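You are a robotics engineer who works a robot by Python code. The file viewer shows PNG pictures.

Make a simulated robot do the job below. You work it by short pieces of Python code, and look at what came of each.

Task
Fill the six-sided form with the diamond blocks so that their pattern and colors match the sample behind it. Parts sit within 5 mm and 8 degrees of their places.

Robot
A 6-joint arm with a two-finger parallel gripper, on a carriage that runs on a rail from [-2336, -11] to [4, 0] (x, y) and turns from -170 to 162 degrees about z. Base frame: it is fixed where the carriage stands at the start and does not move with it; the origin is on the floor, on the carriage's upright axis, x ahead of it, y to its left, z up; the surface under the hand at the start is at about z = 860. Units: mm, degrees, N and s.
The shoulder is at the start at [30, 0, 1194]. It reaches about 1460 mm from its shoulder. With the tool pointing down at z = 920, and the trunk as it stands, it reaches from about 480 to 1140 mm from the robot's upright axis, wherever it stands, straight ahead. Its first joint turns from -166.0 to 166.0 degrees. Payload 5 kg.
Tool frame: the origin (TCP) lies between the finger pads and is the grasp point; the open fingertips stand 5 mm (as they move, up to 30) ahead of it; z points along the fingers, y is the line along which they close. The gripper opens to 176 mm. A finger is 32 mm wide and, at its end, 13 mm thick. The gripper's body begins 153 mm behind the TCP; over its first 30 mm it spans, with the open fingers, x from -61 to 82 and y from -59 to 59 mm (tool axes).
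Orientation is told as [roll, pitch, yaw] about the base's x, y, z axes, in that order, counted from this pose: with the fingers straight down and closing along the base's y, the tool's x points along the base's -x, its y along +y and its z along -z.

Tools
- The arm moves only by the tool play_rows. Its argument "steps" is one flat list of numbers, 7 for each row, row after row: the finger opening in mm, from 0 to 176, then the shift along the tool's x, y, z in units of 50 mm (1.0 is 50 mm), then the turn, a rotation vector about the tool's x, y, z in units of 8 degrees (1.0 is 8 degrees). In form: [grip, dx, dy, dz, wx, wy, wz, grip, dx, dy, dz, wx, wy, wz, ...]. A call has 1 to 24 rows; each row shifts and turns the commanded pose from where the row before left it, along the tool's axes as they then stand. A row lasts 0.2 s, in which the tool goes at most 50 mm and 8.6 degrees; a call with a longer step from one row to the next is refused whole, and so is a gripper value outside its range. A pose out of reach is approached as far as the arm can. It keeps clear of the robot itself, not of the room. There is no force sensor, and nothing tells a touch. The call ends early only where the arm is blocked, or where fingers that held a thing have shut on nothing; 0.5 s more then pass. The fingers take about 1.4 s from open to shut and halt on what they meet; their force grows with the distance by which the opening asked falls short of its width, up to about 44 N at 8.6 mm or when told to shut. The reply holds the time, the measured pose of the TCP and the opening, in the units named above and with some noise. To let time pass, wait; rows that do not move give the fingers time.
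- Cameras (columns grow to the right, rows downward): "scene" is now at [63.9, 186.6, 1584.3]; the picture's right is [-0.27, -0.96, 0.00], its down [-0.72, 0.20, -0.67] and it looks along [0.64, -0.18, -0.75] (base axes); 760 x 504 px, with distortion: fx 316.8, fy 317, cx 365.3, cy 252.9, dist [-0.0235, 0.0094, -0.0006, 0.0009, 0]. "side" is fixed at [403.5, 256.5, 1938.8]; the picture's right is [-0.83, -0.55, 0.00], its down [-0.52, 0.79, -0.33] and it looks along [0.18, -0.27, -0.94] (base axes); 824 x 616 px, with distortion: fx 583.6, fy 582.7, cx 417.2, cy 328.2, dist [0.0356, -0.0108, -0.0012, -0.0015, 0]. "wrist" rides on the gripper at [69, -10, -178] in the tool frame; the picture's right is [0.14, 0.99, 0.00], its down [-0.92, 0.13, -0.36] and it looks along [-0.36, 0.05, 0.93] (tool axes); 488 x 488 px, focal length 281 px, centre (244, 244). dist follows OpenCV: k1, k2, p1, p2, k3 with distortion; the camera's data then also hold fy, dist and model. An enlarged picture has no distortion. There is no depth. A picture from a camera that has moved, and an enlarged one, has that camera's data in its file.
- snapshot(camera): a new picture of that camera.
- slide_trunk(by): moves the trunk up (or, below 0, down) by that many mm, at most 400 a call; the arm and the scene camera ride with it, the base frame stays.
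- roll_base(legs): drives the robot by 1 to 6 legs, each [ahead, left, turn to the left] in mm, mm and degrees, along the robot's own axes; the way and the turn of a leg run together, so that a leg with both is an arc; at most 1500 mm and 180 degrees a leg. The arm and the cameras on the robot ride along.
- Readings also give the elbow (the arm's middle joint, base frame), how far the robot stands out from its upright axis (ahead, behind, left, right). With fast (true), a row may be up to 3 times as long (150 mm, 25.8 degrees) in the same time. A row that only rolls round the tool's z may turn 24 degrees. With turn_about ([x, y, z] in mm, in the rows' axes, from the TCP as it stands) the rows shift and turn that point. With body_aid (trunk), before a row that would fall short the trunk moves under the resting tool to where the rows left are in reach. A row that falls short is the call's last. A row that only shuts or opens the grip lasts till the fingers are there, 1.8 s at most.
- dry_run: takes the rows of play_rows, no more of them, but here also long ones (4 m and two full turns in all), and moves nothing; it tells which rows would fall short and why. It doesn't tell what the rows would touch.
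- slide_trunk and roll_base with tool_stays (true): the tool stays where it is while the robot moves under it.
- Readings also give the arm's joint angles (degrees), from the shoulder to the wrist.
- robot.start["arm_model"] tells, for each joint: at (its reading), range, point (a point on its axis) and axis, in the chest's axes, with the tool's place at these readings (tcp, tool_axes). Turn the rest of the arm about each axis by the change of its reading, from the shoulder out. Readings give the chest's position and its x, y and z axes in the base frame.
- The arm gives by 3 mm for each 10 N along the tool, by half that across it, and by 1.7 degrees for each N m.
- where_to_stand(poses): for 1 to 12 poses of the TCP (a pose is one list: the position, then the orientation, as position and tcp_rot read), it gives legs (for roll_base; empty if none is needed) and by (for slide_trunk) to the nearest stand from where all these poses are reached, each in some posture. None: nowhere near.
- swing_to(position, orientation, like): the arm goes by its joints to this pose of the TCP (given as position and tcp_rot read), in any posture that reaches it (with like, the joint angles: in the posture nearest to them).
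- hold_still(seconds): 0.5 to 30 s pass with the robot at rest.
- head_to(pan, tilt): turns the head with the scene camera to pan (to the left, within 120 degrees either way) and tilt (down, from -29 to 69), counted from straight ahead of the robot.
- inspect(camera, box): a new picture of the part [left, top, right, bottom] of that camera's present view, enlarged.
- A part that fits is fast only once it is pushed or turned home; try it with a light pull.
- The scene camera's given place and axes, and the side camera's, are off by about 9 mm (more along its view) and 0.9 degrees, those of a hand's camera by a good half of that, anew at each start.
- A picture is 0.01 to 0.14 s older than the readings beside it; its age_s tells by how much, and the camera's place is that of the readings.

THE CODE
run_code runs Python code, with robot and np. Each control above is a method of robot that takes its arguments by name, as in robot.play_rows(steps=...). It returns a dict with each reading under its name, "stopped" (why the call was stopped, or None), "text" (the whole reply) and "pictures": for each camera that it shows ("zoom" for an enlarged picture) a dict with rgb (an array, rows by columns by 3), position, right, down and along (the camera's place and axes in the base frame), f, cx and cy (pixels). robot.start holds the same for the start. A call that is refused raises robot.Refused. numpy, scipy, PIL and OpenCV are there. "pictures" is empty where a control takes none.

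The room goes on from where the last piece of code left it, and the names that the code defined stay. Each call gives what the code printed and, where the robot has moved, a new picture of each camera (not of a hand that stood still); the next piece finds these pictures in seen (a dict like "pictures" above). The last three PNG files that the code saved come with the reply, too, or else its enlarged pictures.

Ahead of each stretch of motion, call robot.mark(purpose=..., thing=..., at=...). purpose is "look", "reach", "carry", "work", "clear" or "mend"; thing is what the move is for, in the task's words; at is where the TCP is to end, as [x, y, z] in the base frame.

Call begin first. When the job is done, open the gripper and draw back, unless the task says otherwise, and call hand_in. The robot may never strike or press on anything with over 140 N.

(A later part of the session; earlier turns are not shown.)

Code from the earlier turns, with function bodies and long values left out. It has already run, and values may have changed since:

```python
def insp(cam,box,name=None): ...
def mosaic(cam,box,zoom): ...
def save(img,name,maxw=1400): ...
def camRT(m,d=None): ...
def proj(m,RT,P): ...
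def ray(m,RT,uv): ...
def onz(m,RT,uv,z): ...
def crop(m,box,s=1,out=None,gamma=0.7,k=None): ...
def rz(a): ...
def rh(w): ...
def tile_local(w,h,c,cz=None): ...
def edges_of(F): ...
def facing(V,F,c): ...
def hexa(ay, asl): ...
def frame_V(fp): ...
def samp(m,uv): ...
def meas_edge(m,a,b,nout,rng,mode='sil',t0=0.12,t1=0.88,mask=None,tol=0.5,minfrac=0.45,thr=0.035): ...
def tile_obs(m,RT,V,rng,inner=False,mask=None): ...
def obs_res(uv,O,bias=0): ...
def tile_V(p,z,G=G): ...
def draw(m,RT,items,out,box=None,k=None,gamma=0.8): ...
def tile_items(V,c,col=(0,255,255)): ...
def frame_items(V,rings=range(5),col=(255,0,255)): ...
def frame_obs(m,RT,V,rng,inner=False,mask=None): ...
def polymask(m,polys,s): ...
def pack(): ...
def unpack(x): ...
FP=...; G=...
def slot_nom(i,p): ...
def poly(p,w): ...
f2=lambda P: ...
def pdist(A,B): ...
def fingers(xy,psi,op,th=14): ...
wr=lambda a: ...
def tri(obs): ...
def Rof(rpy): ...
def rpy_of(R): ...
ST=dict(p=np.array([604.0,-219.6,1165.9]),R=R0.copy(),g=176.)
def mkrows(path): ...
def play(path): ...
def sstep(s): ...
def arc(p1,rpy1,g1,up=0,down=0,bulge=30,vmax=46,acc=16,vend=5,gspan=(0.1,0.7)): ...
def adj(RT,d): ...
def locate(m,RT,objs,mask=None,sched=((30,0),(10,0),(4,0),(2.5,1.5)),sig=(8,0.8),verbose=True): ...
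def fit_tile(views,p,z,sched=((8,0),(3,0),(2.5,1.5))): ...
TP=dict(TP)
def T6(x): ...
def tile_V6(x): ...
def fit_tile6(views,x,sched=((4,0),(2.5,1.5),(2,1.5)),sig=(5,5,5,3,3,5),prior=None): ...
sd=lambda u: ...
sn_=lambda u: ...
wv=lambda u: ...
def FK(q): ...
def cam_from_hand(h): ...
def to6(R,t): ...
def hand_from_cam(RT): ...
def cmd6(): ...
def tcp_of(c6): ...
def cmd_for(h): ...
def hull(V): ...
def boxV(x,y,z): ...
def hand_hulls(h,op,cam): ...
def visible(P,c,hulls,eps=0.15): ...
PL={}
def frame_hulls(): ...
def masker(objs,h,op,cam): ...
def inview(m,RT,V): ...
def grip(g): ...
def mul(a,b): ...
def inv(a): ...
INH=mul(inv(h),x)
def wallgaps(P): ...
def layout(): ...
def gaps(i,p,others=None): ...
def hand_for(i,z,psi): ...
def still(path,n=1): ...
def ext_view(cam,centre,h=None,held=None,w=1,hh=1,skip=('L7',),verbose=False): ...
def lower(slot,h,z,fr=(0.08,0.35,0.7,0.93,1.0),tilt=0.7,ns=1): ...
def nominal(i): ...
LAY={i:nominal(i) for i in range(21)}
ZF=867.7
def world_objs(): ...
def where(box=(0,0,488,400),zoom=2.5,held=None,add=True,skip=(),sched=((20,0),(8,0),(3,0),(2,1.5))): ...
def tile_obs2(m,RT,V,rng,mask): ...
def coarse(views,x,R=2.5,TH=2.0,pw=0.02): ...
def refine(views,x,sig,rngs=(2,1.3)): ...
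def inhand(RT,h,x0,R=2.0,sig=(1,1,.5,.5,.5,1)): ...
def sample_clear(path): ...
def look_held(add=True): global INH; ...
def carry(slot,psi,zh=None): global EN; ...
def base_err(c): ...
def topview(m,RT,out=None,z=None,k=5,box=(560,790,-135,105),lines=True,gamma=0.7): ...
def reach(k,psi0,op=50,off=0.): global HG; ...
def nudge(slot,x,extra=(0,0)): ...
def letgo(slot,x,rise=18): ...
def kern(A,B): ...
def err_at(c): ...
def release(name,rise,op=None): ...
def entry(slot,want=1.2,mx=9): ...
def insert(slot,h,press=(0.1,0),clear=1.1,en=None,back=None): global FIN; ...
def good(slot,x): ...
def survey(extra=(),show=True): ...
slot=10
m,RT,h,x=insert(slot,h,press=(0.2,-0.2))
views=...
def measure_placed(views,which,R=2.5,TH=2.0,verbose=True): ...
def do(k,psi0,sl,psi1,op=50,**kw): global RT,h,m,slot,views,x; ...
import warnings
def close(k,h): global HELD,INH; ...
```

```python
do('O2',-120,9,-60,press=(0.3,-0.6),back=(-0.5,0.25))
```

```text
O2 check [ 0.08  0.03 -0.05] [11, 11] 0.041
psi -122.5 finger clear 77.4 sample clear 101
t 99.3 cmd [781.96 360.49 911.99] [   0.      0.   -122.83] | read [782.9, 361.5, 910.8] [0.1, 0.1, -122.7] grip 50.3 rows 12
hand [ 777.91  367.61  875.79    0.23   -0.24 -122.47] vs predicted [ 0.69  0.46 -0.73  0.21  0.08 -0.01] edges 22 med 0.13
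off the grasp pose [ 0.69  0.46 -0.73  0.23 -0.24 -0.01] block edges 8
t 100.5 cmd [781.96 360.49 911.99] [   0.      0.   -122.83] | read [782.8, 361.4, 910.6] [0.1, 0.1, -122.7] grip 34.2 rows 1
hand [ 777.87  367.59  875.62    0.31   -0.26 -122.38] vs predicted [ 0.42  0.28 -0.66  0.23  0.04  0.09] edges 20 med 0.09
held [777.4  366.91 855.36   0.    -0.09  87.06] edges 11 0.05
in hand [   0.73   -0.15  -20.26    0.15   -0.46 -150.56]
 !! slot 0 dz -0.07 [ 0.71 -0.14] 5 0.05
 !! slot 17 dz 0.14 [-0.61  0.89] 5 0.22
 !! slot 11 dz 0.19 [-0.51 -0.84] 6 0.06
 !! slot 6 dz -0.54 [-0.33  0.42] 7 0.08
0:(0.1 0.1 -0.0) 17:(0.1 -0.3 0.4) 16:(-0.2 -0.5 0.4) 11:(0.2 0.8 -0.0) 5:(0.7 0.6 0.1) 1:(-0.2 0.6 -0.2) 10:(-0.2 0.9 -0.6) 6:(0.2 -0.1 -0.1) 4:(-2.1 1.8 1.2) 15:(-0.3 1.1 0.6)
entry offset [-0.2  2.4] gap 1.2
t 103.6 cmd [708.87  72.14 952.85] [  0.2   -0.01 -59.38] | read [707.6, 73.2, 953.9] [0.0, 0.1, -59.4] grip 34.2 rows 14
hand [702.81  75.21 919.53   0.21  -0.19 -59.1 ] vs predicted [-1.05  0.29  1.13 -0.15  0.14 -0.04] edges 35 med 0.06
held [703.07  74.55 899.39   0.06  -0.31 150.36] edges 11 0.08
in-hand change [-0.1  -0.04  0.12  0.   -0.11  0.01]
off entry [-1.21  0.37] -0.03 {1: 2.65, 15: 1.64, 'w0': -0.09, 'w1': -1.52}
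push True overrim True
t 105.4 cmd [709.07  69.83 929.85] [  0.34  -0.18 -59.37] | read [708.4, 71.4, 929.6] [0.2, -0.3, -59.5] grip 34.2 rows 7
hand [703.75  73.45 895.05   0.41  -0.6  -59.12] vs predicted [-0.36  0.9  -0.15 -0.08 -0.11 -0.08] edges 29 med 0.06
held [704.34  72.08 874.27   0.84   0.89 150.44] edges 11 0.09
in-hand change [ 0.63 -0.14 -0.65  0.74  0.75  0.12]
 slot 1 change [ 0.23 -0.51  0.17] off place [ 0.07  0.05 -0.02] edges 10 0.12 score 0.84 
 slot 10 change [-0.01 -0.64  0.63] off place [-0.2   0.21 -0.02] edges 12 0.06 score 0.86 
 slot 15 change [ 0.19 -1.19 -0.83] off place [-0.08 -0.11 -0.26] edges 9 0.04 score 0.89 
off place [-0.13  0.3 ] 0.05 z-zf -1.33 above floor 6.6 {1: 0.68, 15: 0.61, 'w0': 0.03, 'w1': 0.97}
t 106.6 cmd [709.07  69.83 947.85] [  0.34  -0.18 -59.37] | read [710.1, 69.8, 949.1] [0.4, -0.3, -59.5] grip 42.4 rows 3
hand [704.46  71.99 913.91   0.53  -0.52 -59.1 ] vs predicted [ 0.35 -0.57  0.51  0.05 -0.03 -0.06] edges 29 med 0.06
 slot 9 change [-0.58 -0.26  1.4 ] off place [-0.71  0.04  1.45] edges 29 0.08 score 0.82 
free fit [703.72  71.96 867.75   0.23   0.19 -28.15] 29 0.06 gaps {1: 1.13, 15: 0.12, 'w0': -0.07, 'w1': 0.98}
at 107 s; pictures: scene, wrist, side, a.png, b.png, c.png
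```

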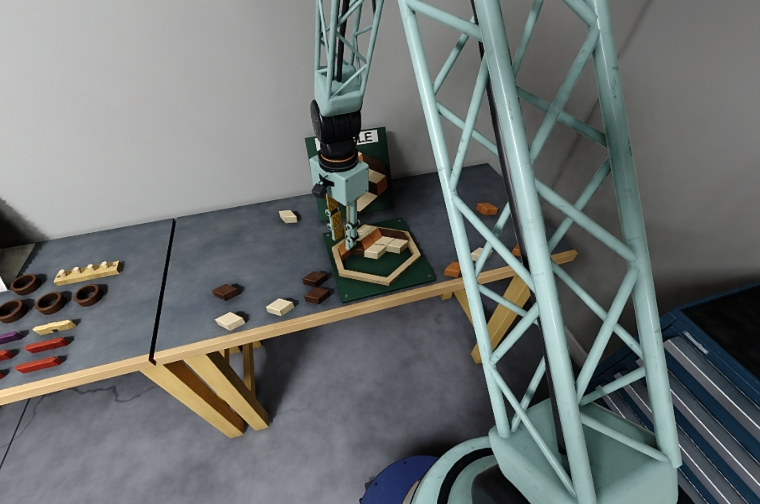

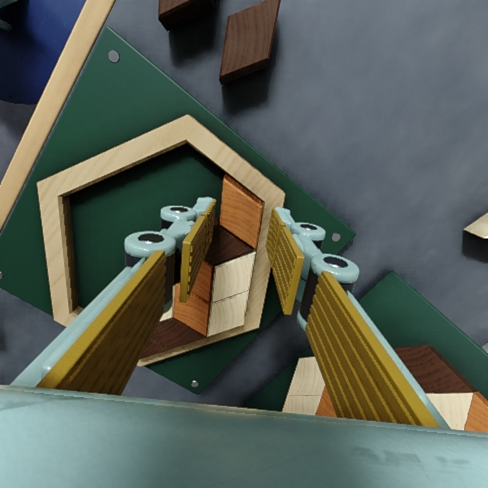

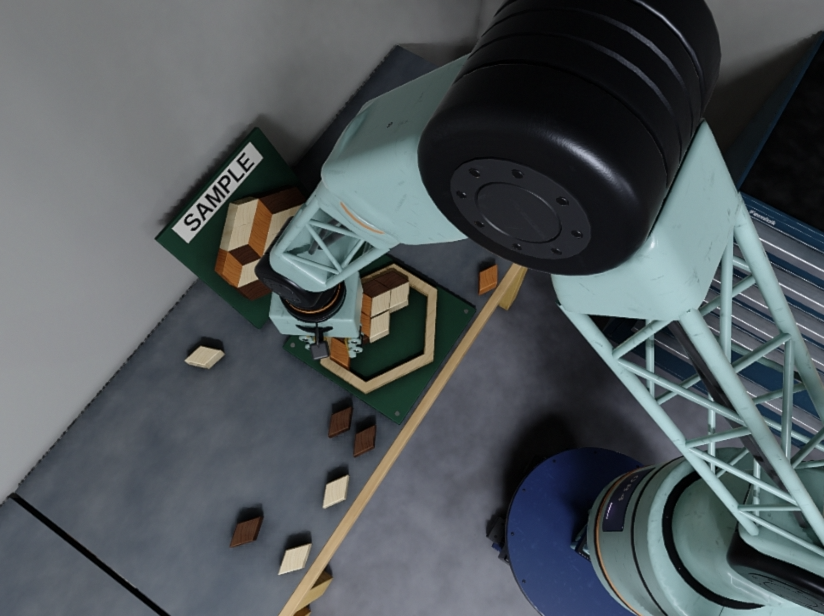

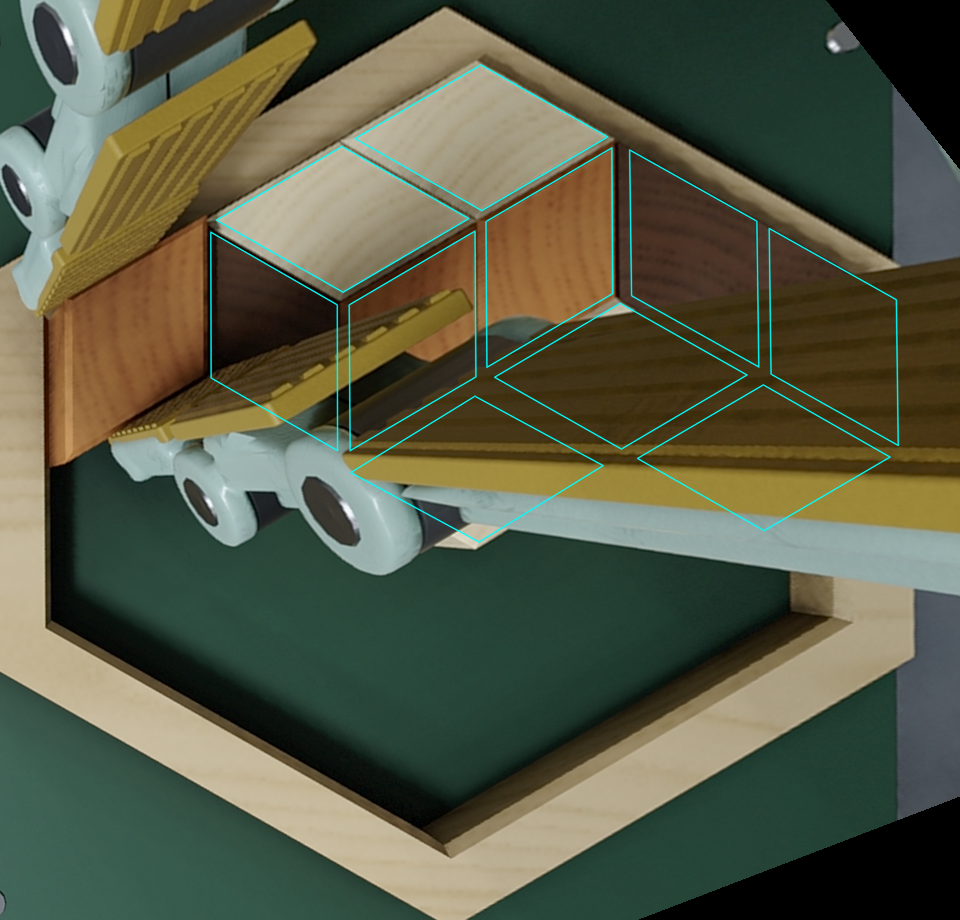

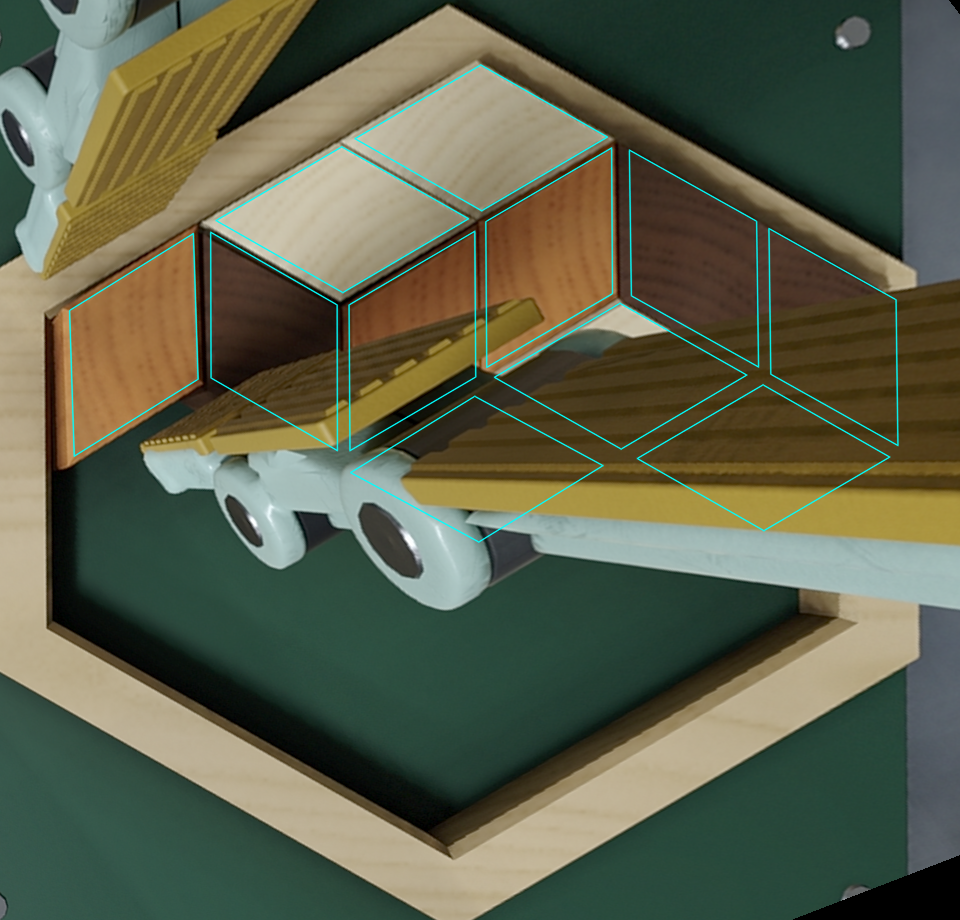

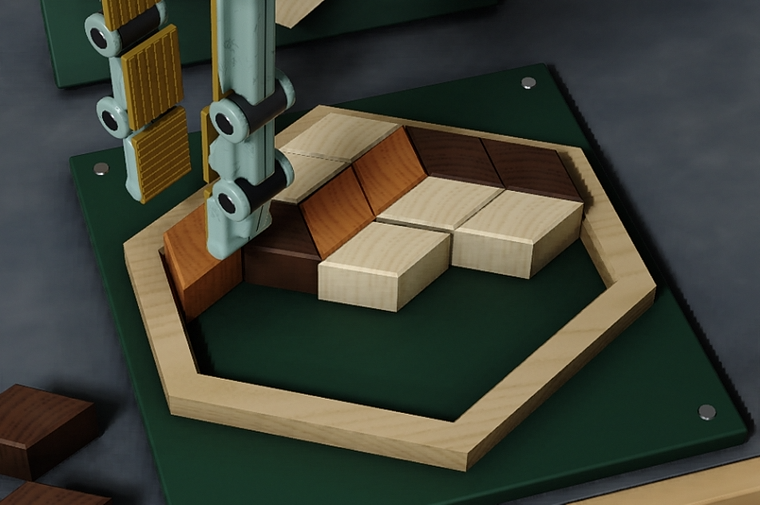

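```python
DEPTH=6.4
def survey(extra=(),show=True):
    h=cmd6()+err_at(cmd6()); ev=[ext_view(c,[FP[0],FP[1],885],h) for c in ('scene','side')]+list(extra)
    measure_placed(ev,list(PL),R=1.5,TH=2.5,verbose=False); out=[]
    for i in PL:
        x6,n,e=refine([(a,b,k_(i,b)) for a,b,k_ in ev],[*PL[i][:2],ZF,0,0,PL[i][2]],(1,1,.7,1,1,1))
        if n>=9 and (abs(x6[2]-ZF)>0.4 or np.abs(x6[3:5]).max()>0.7): print(' !! slot',i,'dz %.2f'%(x6[2]-ZF),x6[3:5],n,e)
        d=PL[i]-LAY[i]; out.append('%d:(%.1f %.1f %.1f)'%(i,*d))
    print(' '.join(out))
    if show: topview(*ev[1][:2],'s.png',k=4)
    return ev
do('L1',-99,2,-60)
```

```text
L1 check [ 0.    0.01 -0.05] [10, 11] 0.101
psi -99.0 finger clear 99.0 sample clear 31
t 109.1 cmd [920.1  214.04 911.46] [  0.     0.   -99.43] | read [921.2, 212.9, 909.0] [0.0, 0.2, -99.4] grip 50.6 rows 10
hand [917.81 218.37 874.97   0.14  -0.24 -98.87] vs predicted [ 0.67 -1.1  -1.15  0.    0.08  0.16] edges 10 med 0.05
off the grasp pose [ 0.67 -1.1  -1.15  0.14 -0.24  0.16] block edges 9
t 110.0 cmd [919.57 214.92 912.38] [  0.     0.   -99.43] | read [920.6, 214.8, 910.9] [0.0, 0.2, -99.4] grip 33.8 rows 2
hand [916.6  220.36 877.05   0.14  -0.31 -99.03] vs predicted [-0. -0.  0.  0.  0.  0.] edges 0 med nan
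held [917.29 219.83 855.21   0.11   0.12  50.89] edges 11 0.04
in hand [ -0.66  -0.13 -20.68   0.35  -0.01 149.76]
0:(0.1 0.1 -0.0) 17:(0.1 -0.3 0.4) 16:(-0.2 -0.5 0.4) 11:(0.2 0.8 -0.0) 5:(0.7 0.6 0.1) 1:(0.0 0.1 0.0) 10:(-0.2 0.2 -0.0) 6:(0.2 -0.1 -0.1) 4:(-2.1 1.8 1.2) 15:(-0.1 -0.1 -0.3) 9:(-0.7 0.1 1.5)
entry offset [-3.4  0.8] gap 1.2
t 112.6 cmd [676.81  52.04 953.14] [  0.16   0.13 -59.68] | read [677.1, 52.2, 952.1] [-0.1, 0.2, -59.6] grip 33.8 rows 12
hand [671.62  54.13 917.23   0.02  -0.08 -59.23] vs predicted [ 0.24 -0.36 -1.59 -0.28  0.11  0.14] edges 29 med 0.05
held [671.17  54.63 896.57   0.33  -0.03  90.59] edges 11 0.06
in-hand change [-0.03 -0.01  0.02  0.04 -0.07  0.06]
off entry [ 0.1  -0.35] 0.2 {10: 3.08, 4: -0.12, 15: 3.08, 9: 1.63, 'w1': 0.93}
push True overrim False
t 114.4 cmd [679.45  51.45 931.13] [  0.3   -0.01 -59.82] | read [679.3, 52.0, 930.4] [0.3, -0.3, -60.3] grip 33.8 rows 7
hand [674.58  54.02 895.57   0.49  -0.47 -59.77] vs predicted [ 0.43  0.17 -0.89  0.06 -0.15 -0.28] edges 27 med 0.05
held [674.36  54.48 874.93  -0.3    0.09  90.04] edges 10 0.06
in-hand change [ 0.    0.01  0.02 -0.03  0.01 -0.01]
 slot 10 change [-0.41 -0.9   0.39] off place [-0.61 -0.69  0.37] edges 9 0.08 score 0.84 
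off place [-0.1  0.3] -0.35 z-zf -0.16 above floor 7.2 {10: 1.55, 4: 1.95, 15: 0.46, 9: -1.32, 'w1': 1.1}
t 115.7 cmd [679.45  51.45 949.13] [  0.3   -0.01 -59.82] | read [678.3, 52.4, 947.6] [0.1, 0.1, -60.1] grip 42.5 rows 3
hand [673.18  54.47 914.04   0.22  -0.17 -59.75] vs predicted [-0.98  0.61 -0.63 -0.21  0.15 -0.26] edges 29 med 0.06
 slot 2 change [-0.74 -0.17 -0.45] off place [-0.85  0.12 -0.8 ] edges 22 0.06 score 0.85 
 slot 15 change [-0.32 -0.85  0.53] off place [-0.4  -0.97  0.27] edges 8 0.1 score 0.88 
 slot 9 change [-2.35  0.36 -1.74] off place [-3.02  0.41 -0.24] edges 9 0.08 score 0.84 
free fit [673.54  54.3  867.78   0.16   0.06  89.57] 22 0.05 gaps {10: 1.41, 4: 1.0, 15: 1.0, 9: -1.78, 'w1': 1.27}
at 116 s; pictures: scene, wrist, side, a.png, b.png, c.png
```

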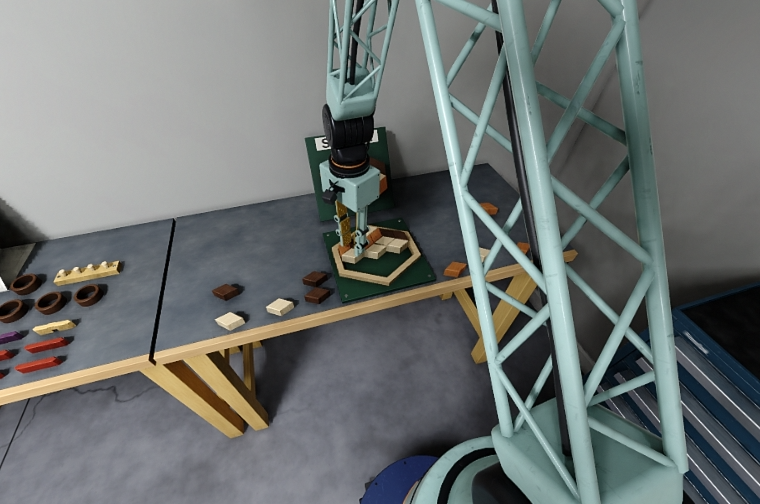

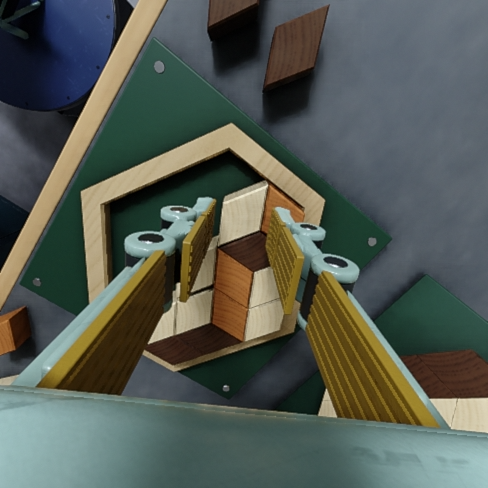

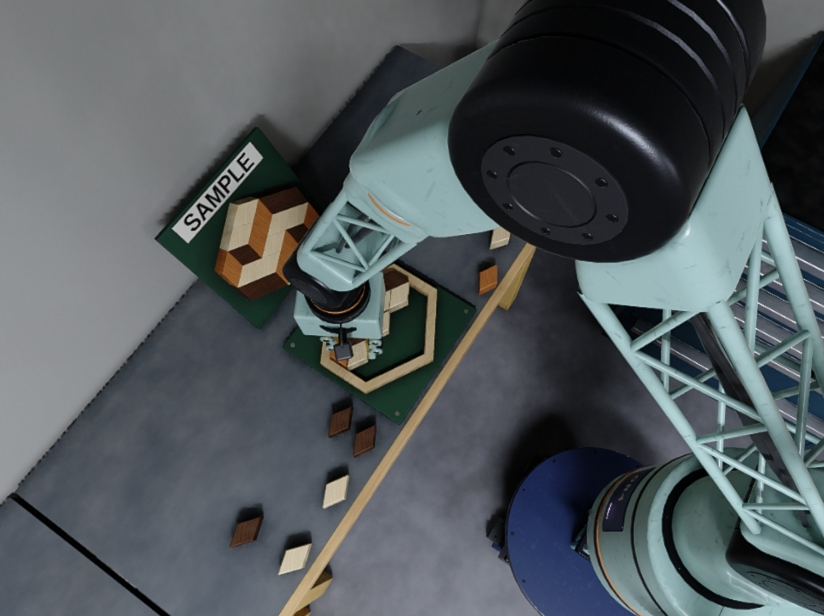

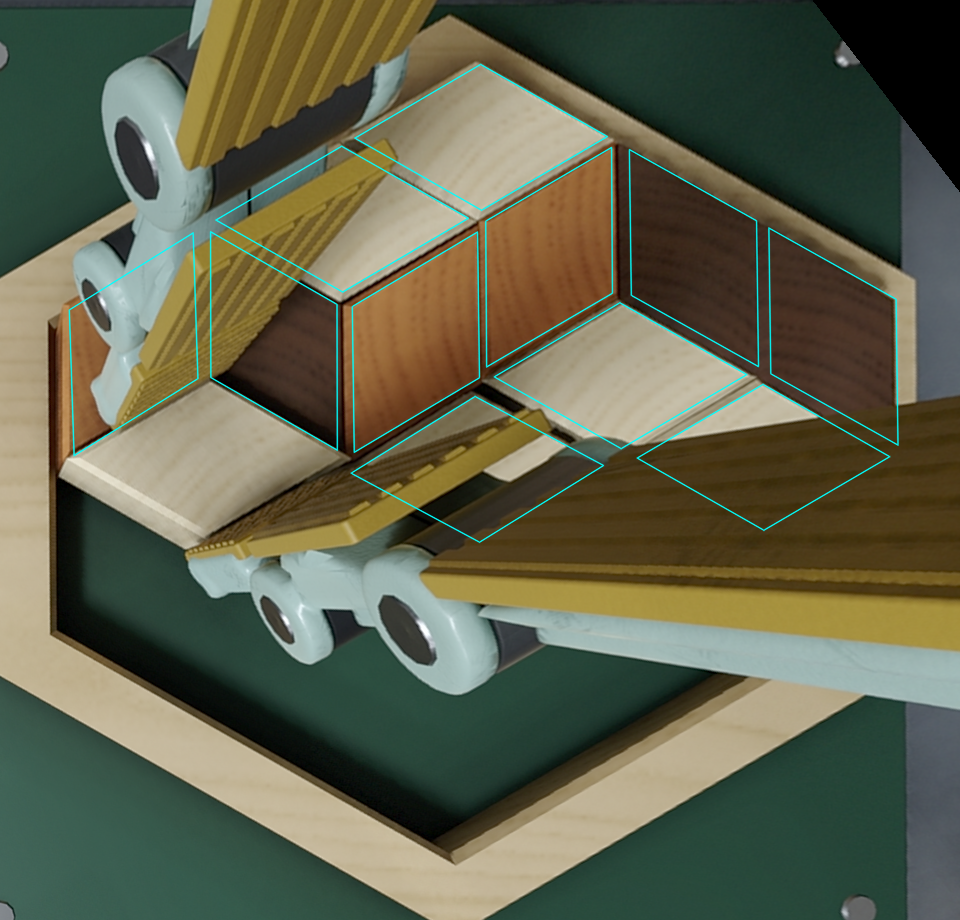

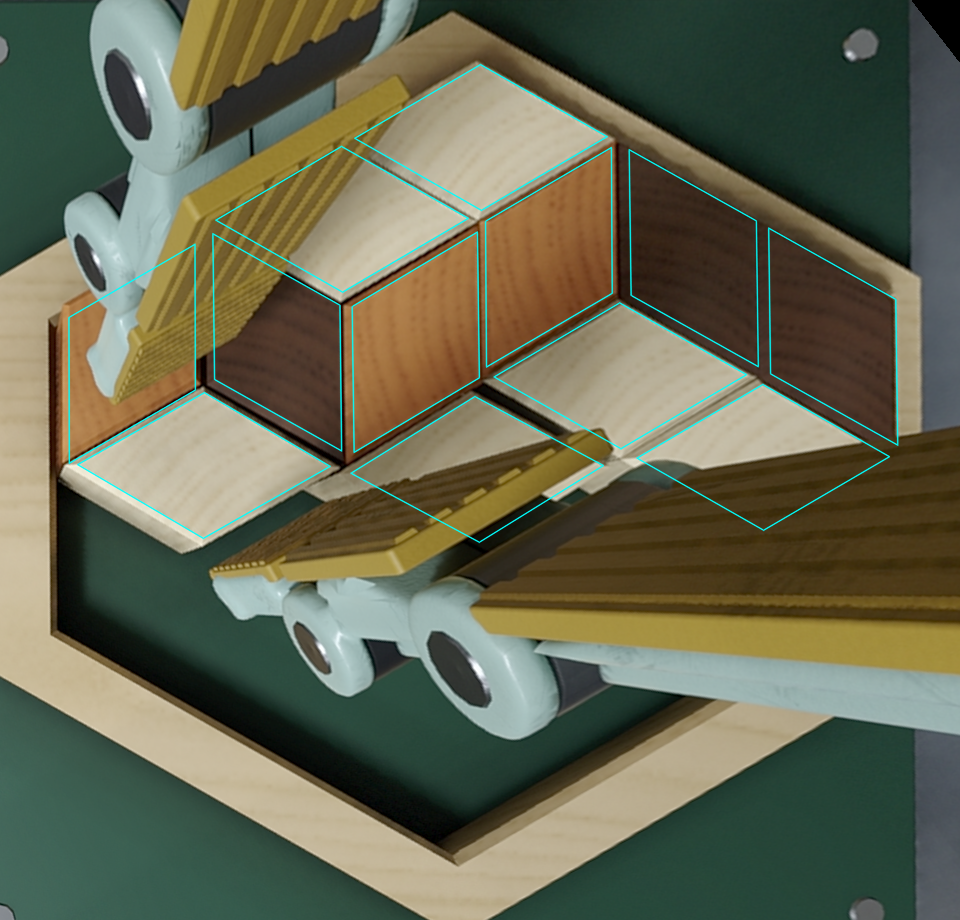

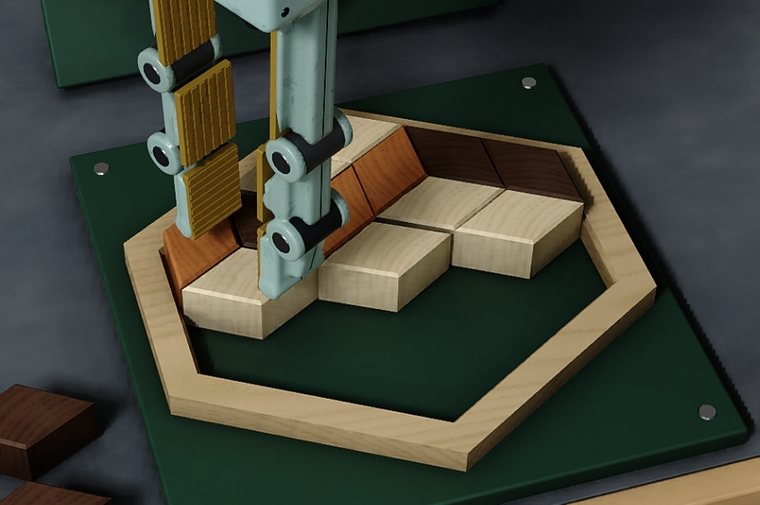

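```python
PL[9]=LAY[9]+[-0.2,0.3,0]
do('L4',-70,3,-60,press=(0.25,-0.2))
```

```text
L4 check [-0.01  0.05 -0.09] [10, 10] 0.072
psi -71.6 finger clear 38.6 sample clear 142
t 118.8 cmd [561.31 400.86 911.69] [  0.     0.   -71.85] | read [560.6, 402.2, 910.6] [0.0, 0.0, -72.0] grip 50.1 rows 13
hand [553.86 407.87 876.07   0.09  -0.26 -71.54] vs predicted [-0.3   0.56 -0.04  0.08  0.02  0.04] edges 17 med 0.06
off the grasp pose [-0.3   0.56 -0.04  0.09 -0.26  0.04] block edges 10
t 119.6 cmd [561.31 400.86 911.69] [  0.     0.   -71.85] | read [560.6, 402.2, 910.6] [0.1, 0.1, -72.0] grip 34.0 rows 1
hand [553.78 407.97 876.28   0.08  -0.23 -71.57] vs predicted [-0.27  0.45  0.18  0.04  0.04 -0.01] edges 6 med 0.06
held [554.05 407.18 855.42   0.03  -0.01  78.32] edges 11 0.07
in hand [  0.62  -0.07 -20.66   0.24  -0.18 149.85]
 slot 9 change [ 0.05  0.06 -0.43] off place [-0.15  0.36 -0.43] edges 18 0.05 score 0.83 
0:(0.1 0.1 -0.0) 17:(0.1 -0.3 0.4) 16:(-0.2 -0.6 0.3) 11:(0.2 0.8 -0.0) 5:(0.7 0.6 0.1) 1:(0.0 -0.1 0.0) 10:(-0.6 -0.7 0.4) 6:(0.1 -0.1 -0.1) 4:(-2.3 1.6 1.3) 15:(-0.4 -1.0 0.1) 9:(-0.2 0.4 -0.4) 2:(-0.9 0.1 -0.8)
entry offset [-3.8  2.4] gap 1.2
t 122.8 cmd [656.2   20.35 953.22] [ -0.     0.01 -59.77] | read [655.5, 20.8, 951.5] [-0.1, 0.1, -59.8] grip 34.0 rows 15
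hand [650.86  21.86 918.41   0.05  -0.14 -59.46] vs predicted [ 0.39 -0.43 -0.4  -0.07  0.14  0.01] edges 27 med 0.05
held [651.12  21.21 897.7    0.23  -0.07  90.42] edges 11 0.08
in-hand change [ 0.01 -0.05 -0.05  0.1   0.02  0.02]
off entry [ 0.31 -0.44] 0.03 {10: 4.19, 4: 0.75, 15: 4.48, 2: 1.18}
push True overrim False
t 124.4 cmd [659.16  18.22 930.6 ] [  0.13  -0.1  -59.79] | read [660.0, 18.2, 930.2] [0.3, -0.1, -59.8] grip 34.0 rows 7
hand [654.62  19.91 894.83   0.44  -0.54 -59.46] vs predicted [ 1.05 -0.19 -1.08  0.19 -0.16  0.03] edges 22 med 0.06
held [655.09  19.24 874.16  -0.36   0.03  90.42] edges 10 0.07
in-hand change [-0.02  0.03  0.04 -0.05 -0.05  0.  ]
 slot 2 change [1.13 0.39 0.82] off place [ 0.25  0.52 -0.02] edges 20 0.05 score 0.86 
off place [ 0.48 -0.02] 0.03 z-zf -0.87 above floor 6.5 {10: -0.23, 4: -3.68, 15: 0.05, 2: 0.31}
t 125.7 cmd [659.16  18.22 948.6 ] [  0.13  -0.1  -59.79] | read [658.8, 18.2, 948.9] [0.3, -0.2, -59.8] grip 42.2 rows 3
hand [653.47  19.76 914.21   0.48  -0.56 -59.45] vs predicted [-0.1  -0.36  0.09  0.24 -0.18  0.04] edges 24 med 0.06
 slot 3 change [-1.    0.44 -0.61] off place [-0.52  0.43 -0.58] edges 21 0.1 score 0.85 
free fit [654.03  19.65 867.71   0.16   0.13  89.76] 21 0.08 gaps {10: 0.76, 4: -2.69, 15: 1.03, 2: 0.71}
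at 126 s; pictures: scene, wrist, side, a.png, b.png, c.png
```

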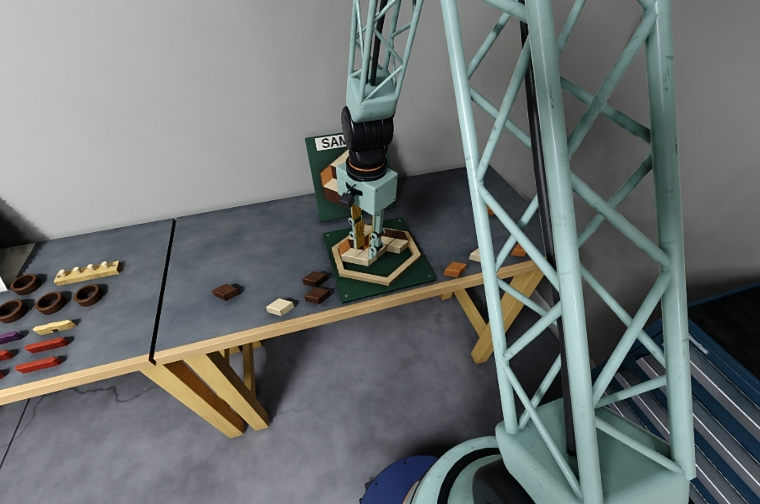

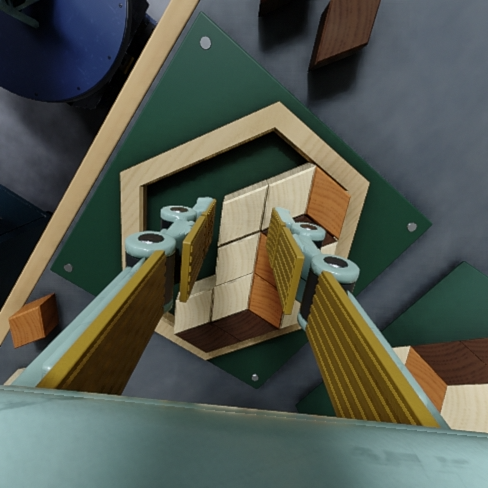

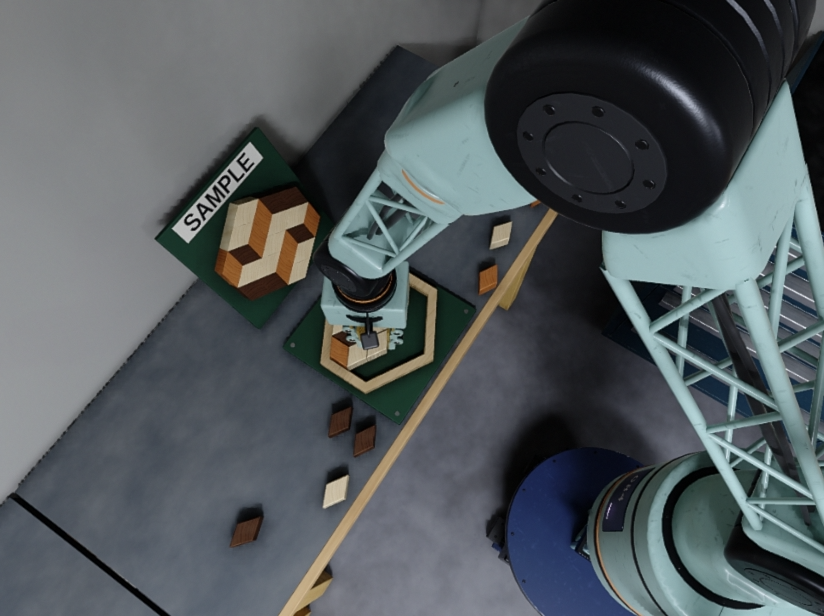

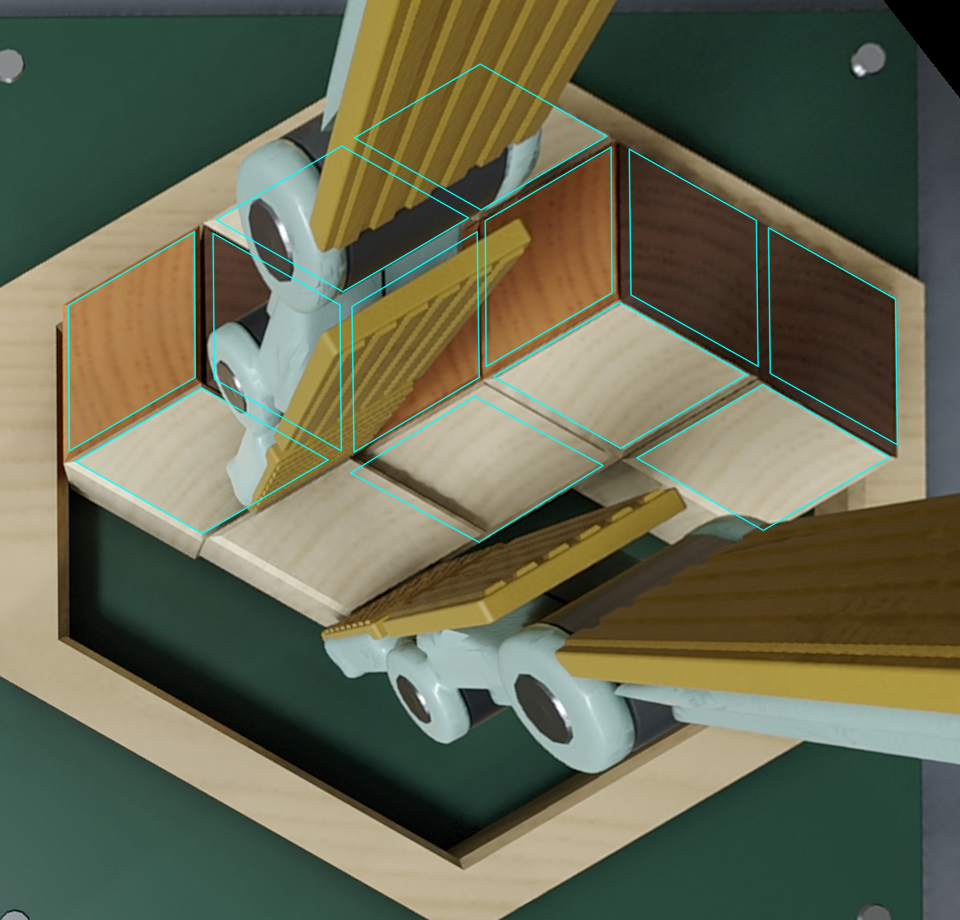

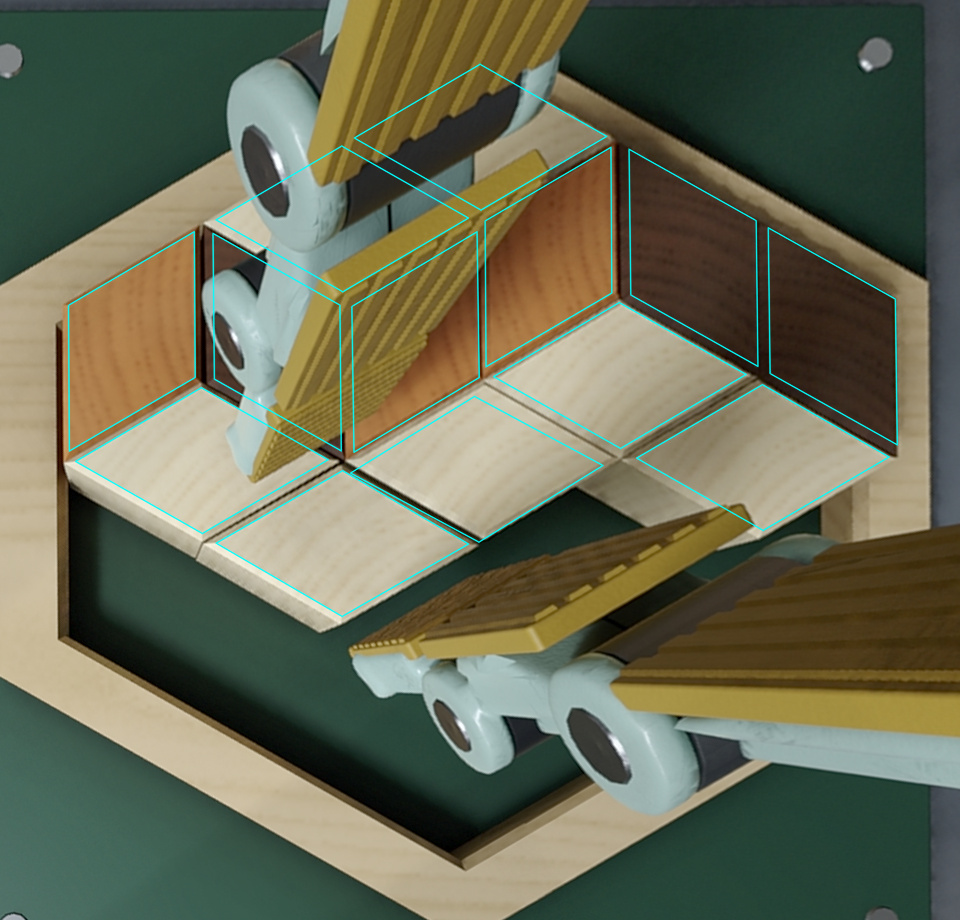

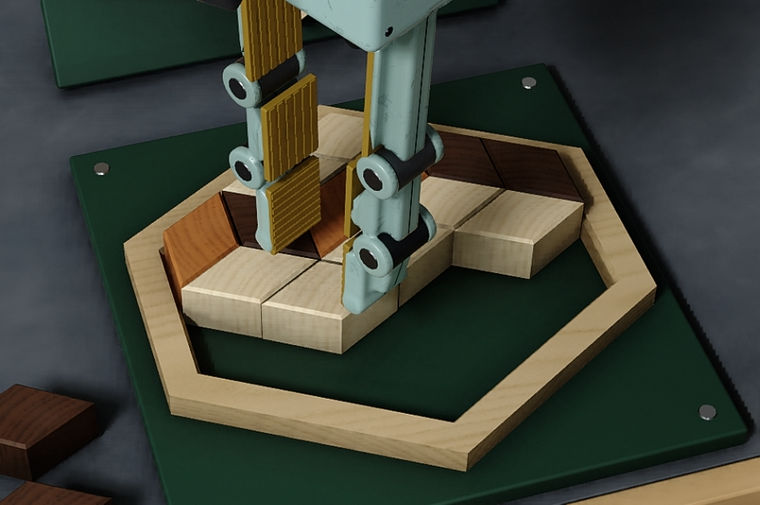

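```python
PL[4]=LAY[4]+[0.4,0,0]
do('O6',-99,14,0,press=(0.1,-0.3),back=(-0.7,-0.2))
```

```text
O6 check [-0.2  -0.89  0.02] [2, 0] 0.009
psi -98.6 finger clear 99.0 sample clear 127
t 129.1 cmd [ 771.93 -443.4   910.43] [  0.     0.   -98.99] | read [772.0, -443.7, 907.9] [-0.4, 0.3, -98.8] grip 50.5 rows 15
hand [ 768.19 -447.55  873.17   -0.16   -0.14  -98.37] vs predicted [-0.23 -0.92 -2.95 -0.38  0.14  0.21] edges 15 med 0.04
off the grasp pose [-0.23 -0.92 -2.95 -0.16 -0.14  0.21] block edges 9
t 129.9 cmd [ 772.11 -442.67  912.79] [  0.     0.   -98.99] | read [771.8, -444.2, 911.1] [-0.1, 0.1, -99.1] grip 34.2 rows 2
hand [ 769.17 -445.69  876.55    0.18   -0.18  -98.59] vs predicted [ 0.64  0.44 -1.17  0.06  0.06 -0.08] edges 5 med 0.02
held [ 768.3  -447.4   855.04    0.05   -0.2    51.35] edges 11 0.04
in hand [  0.54   0.08 -20.49  -0.02  -0.4  149.71]
 slot 11 change [ 0.06 -0.99  0.67] off place [ 0.29 -0.21  0.64] edges 12 0.11 score 0.77 
 slot 5 change [-0.34 -0.96  0.18] off place [ 0.37 -0.36  0.29] edges 16 0.12 score 0.73 
 slot 10 change [ 0.88  0.09 -0.09] off place [ 0.25 -0.65  0.35] edges 9 0.07 score 0.80 
 slot 4 change [ 0.06 -0.6   0.05] off place [ 0.46 -0.6   0.05] edges 14 0.08 score 0.75 
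 slot 15 change [0.42 0.26 0.36] off place [ 0.   -0.78  0.5 ] edges 13 0.05 score 0.85 
 !! slot 11 dz 0.32 [ 0.74 -0.37] 13 0.1
 !! slot 10 dz 0.44 [ 0.9  -0.51] 12 0.12
0:(0.1 0.1 -0.0) 17:(-0.1 -0.4 0.1) 16:(-0.2 -0.6 0.3) 11:(0.3 -0.2 0.6) 5:(0.4 -0.4 0.3) 1:(0.0 -0.1 0.0) 10:(0.2 -0.7 0.3) 6:(0.1 -0.1 -0.1) 4:(0.5 -0.6 0.0) 15:(0.0 -0.8 0.5) 9:(-0.0 0.4 -0.0) 2:(0.3 0.5 0.0) 3:(-0.5 0.5 -0.6)
entry offset [-1.2  0.2] gap 1.2
t 133.8 cmd [ 649.23 -102.35  952.66] [-0.43 -0.02  0.38] | read [648.2, -102.8, 952.4] [-0.2, -0.2, 0.3] grip 34.2 rows 18
hand [ 642.99 -102.1   918.22   -0.04   -0.35    0.69] vs predicted [-0.54  0.29 -0.4   0.18 -0.02  0.02] edges 34 med 0.09
held [ 643.63 -102.05  897.75   -0.12   -0.08  150.42] edges 10 0.07
in-hand change [-0.03 -0.02  0.01  0.05  0.    0.01]
off entry [-0.57  0.33] 0.03 {17: 2.38, 6: 1.51, 'w3': 0.91, 'w4': 1.81}
push False overrim False
t 135.0 cmd [ 650.06 -102.88  930.23] [-0.5  -0.03  0.36] | read [650.2, -103.2, 929.9] [-0.2, -0.1, 0.3] grip 34.2 rows 5
hand [ 645.02 -102.52  894.94   -0.09   -0.32    0.68] vs predicted [ 0.73  0.41 -0.94  0.17  0.03  0.02] edges 30 med 0.08
held [ 645.67 -102.47  874.45   -0.1    -0.07  150.41] edges 10 0.04
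in-hand change [ 0.02  0.01 -0.02 -0.04  0.01  0.  ]
off place [0.27 0.11] 0.02 z-zf -0.82 above floor 6.7 {17: 0.19, 6: -0.01, 'w3': 2.46, 'w4': 1.38}
t 136.5 cmd [ 650.06 -102.88  948.23] [-0.5  -0.03  0.36] | read [649.6, -103.3, 946.3] [-0.3, -0.3, 0.3] grip 42.7 rows 3
hand [ 644.68 -102.45  912.62   -0.14   -0.52    0.68] vs predicted [ 0.38  0.46 -1.48  0.12 -0.17  0.02] edges 33 med 0.10
 slot 14 change [-0.32  0.03 -0.04] off place [-0.05  0.14 -0.02] edges 25 0.06 score 0.83 
free fit [ 645.08 -102.43  867.57   -0.27    0.51  -29.62] 26 0.07 gaps {17: 0.59, 6: 0.27, 'w3': 2.21, 'w4': 1.4}
at 137 s; pictures: scene, wrist, side, a.png, b.png, c.png
```

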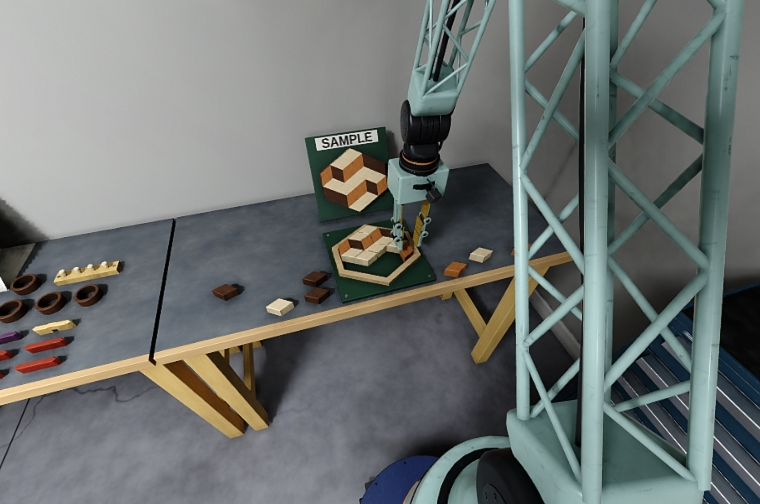

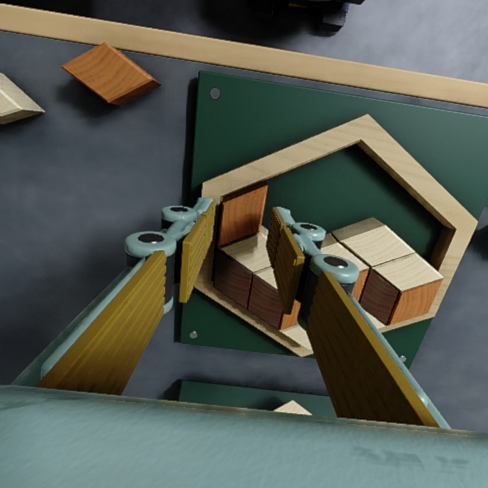

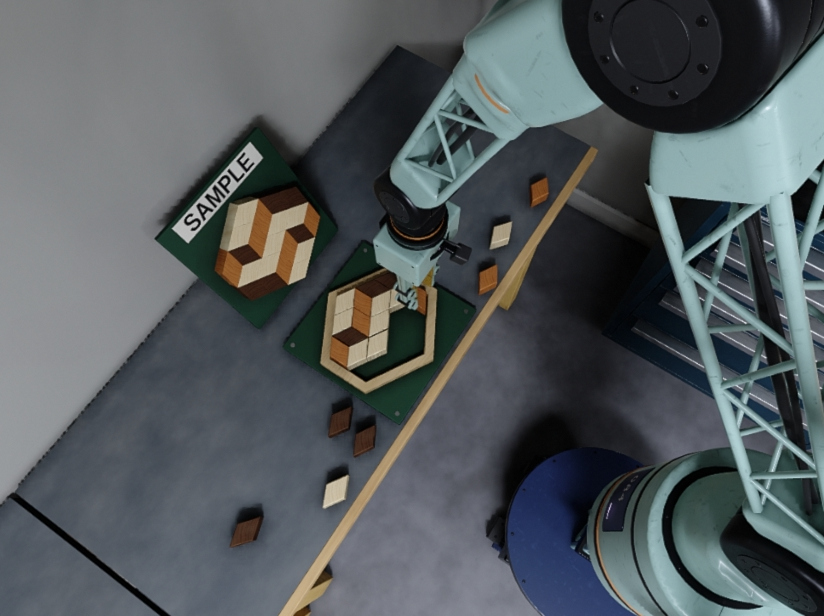

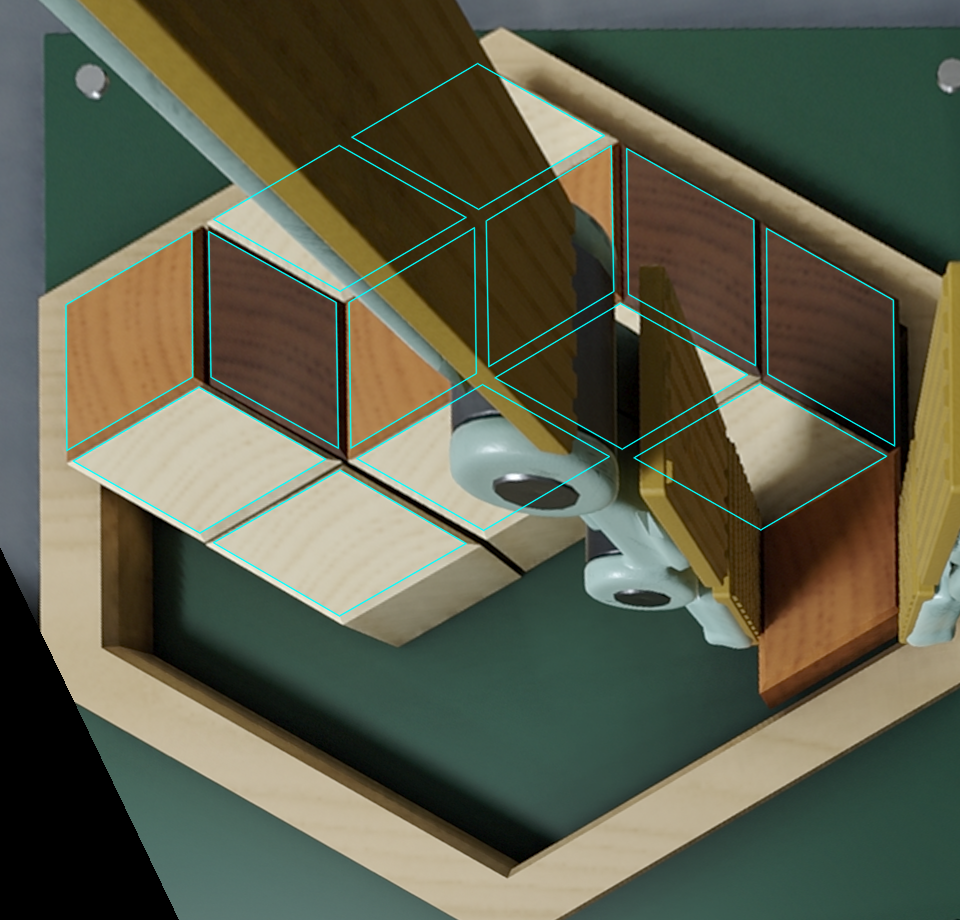

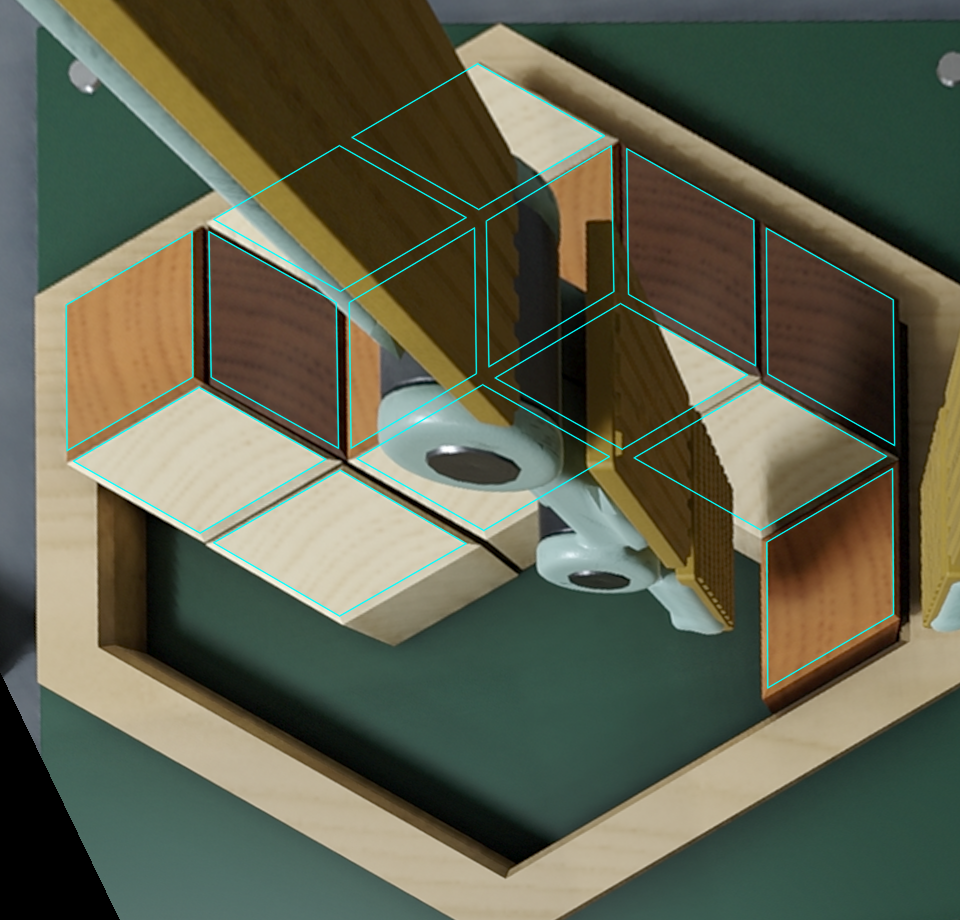

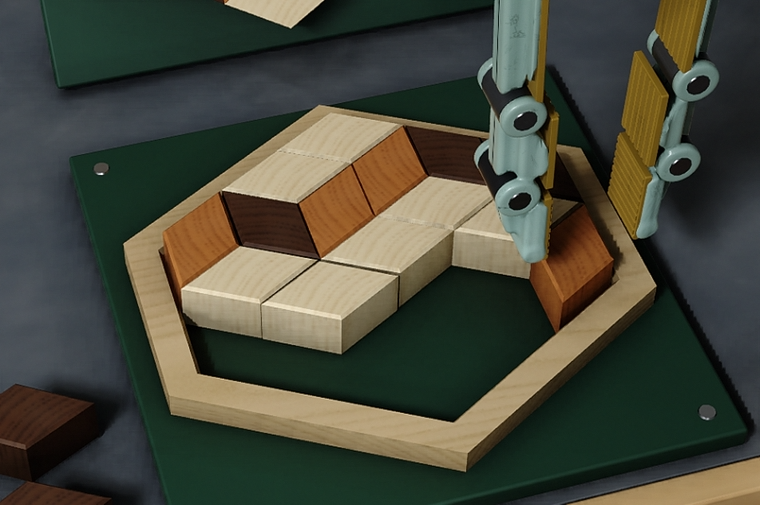

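```python
for k in ('D2','D3'):
    for s in (30,-30):
        psi=wr(TP[k][2]+s)
        for op in (46,44):
            print(k,round(psi),op,[(off,round(float(min(pdist(f,poly(TP[j],34.6)) for j in TP if j!=k for f in fingers(TP[k][:2]+off*rz(psi)[:2,0],psi,op))),1)) for off in (-5,-3,0,3,5)])
```

```text
D2 -63 46 [(-5, -3.9), (-3, -2.2), (0, 0.3), (3, 2.8), (5, 4.5)]
D2 -63 44 [(-5, -3.4), (-3, -1.7), (0, 0.8), (3, 3.4), (5, 5.0)]
D2 57 46 [(-5, -4.2), (-3, -3.1), (0, -0.4), (3, 2.2), (5, 4.0)]
D2 57 44 [(-5, -3.2), (-3, -2.7), (0, 0.0), (3, 2.7), (5, 4.5)]
D3 -60 46 [(-5, 5.7), (-3, 3.9), (0, 1.3), (3, -1.4), (5, -3.2)]
D3 -60 44 [(-5, 6.2), (-3, 4.4), (0, 1.7), (3, -0.9), (5, -2.7)]
D3 60 46 [(-5, 2.9), (-3, 1.2), (0, -1.3), (3, -3.7), (5, -3.7)]
D3 60 44 [(-5, 3.5), (-3, 1.8), (0, -0.7), (3, -2.7), (5, -2.7)]
at 137 s; pictures: none, as the robot has not moved
```

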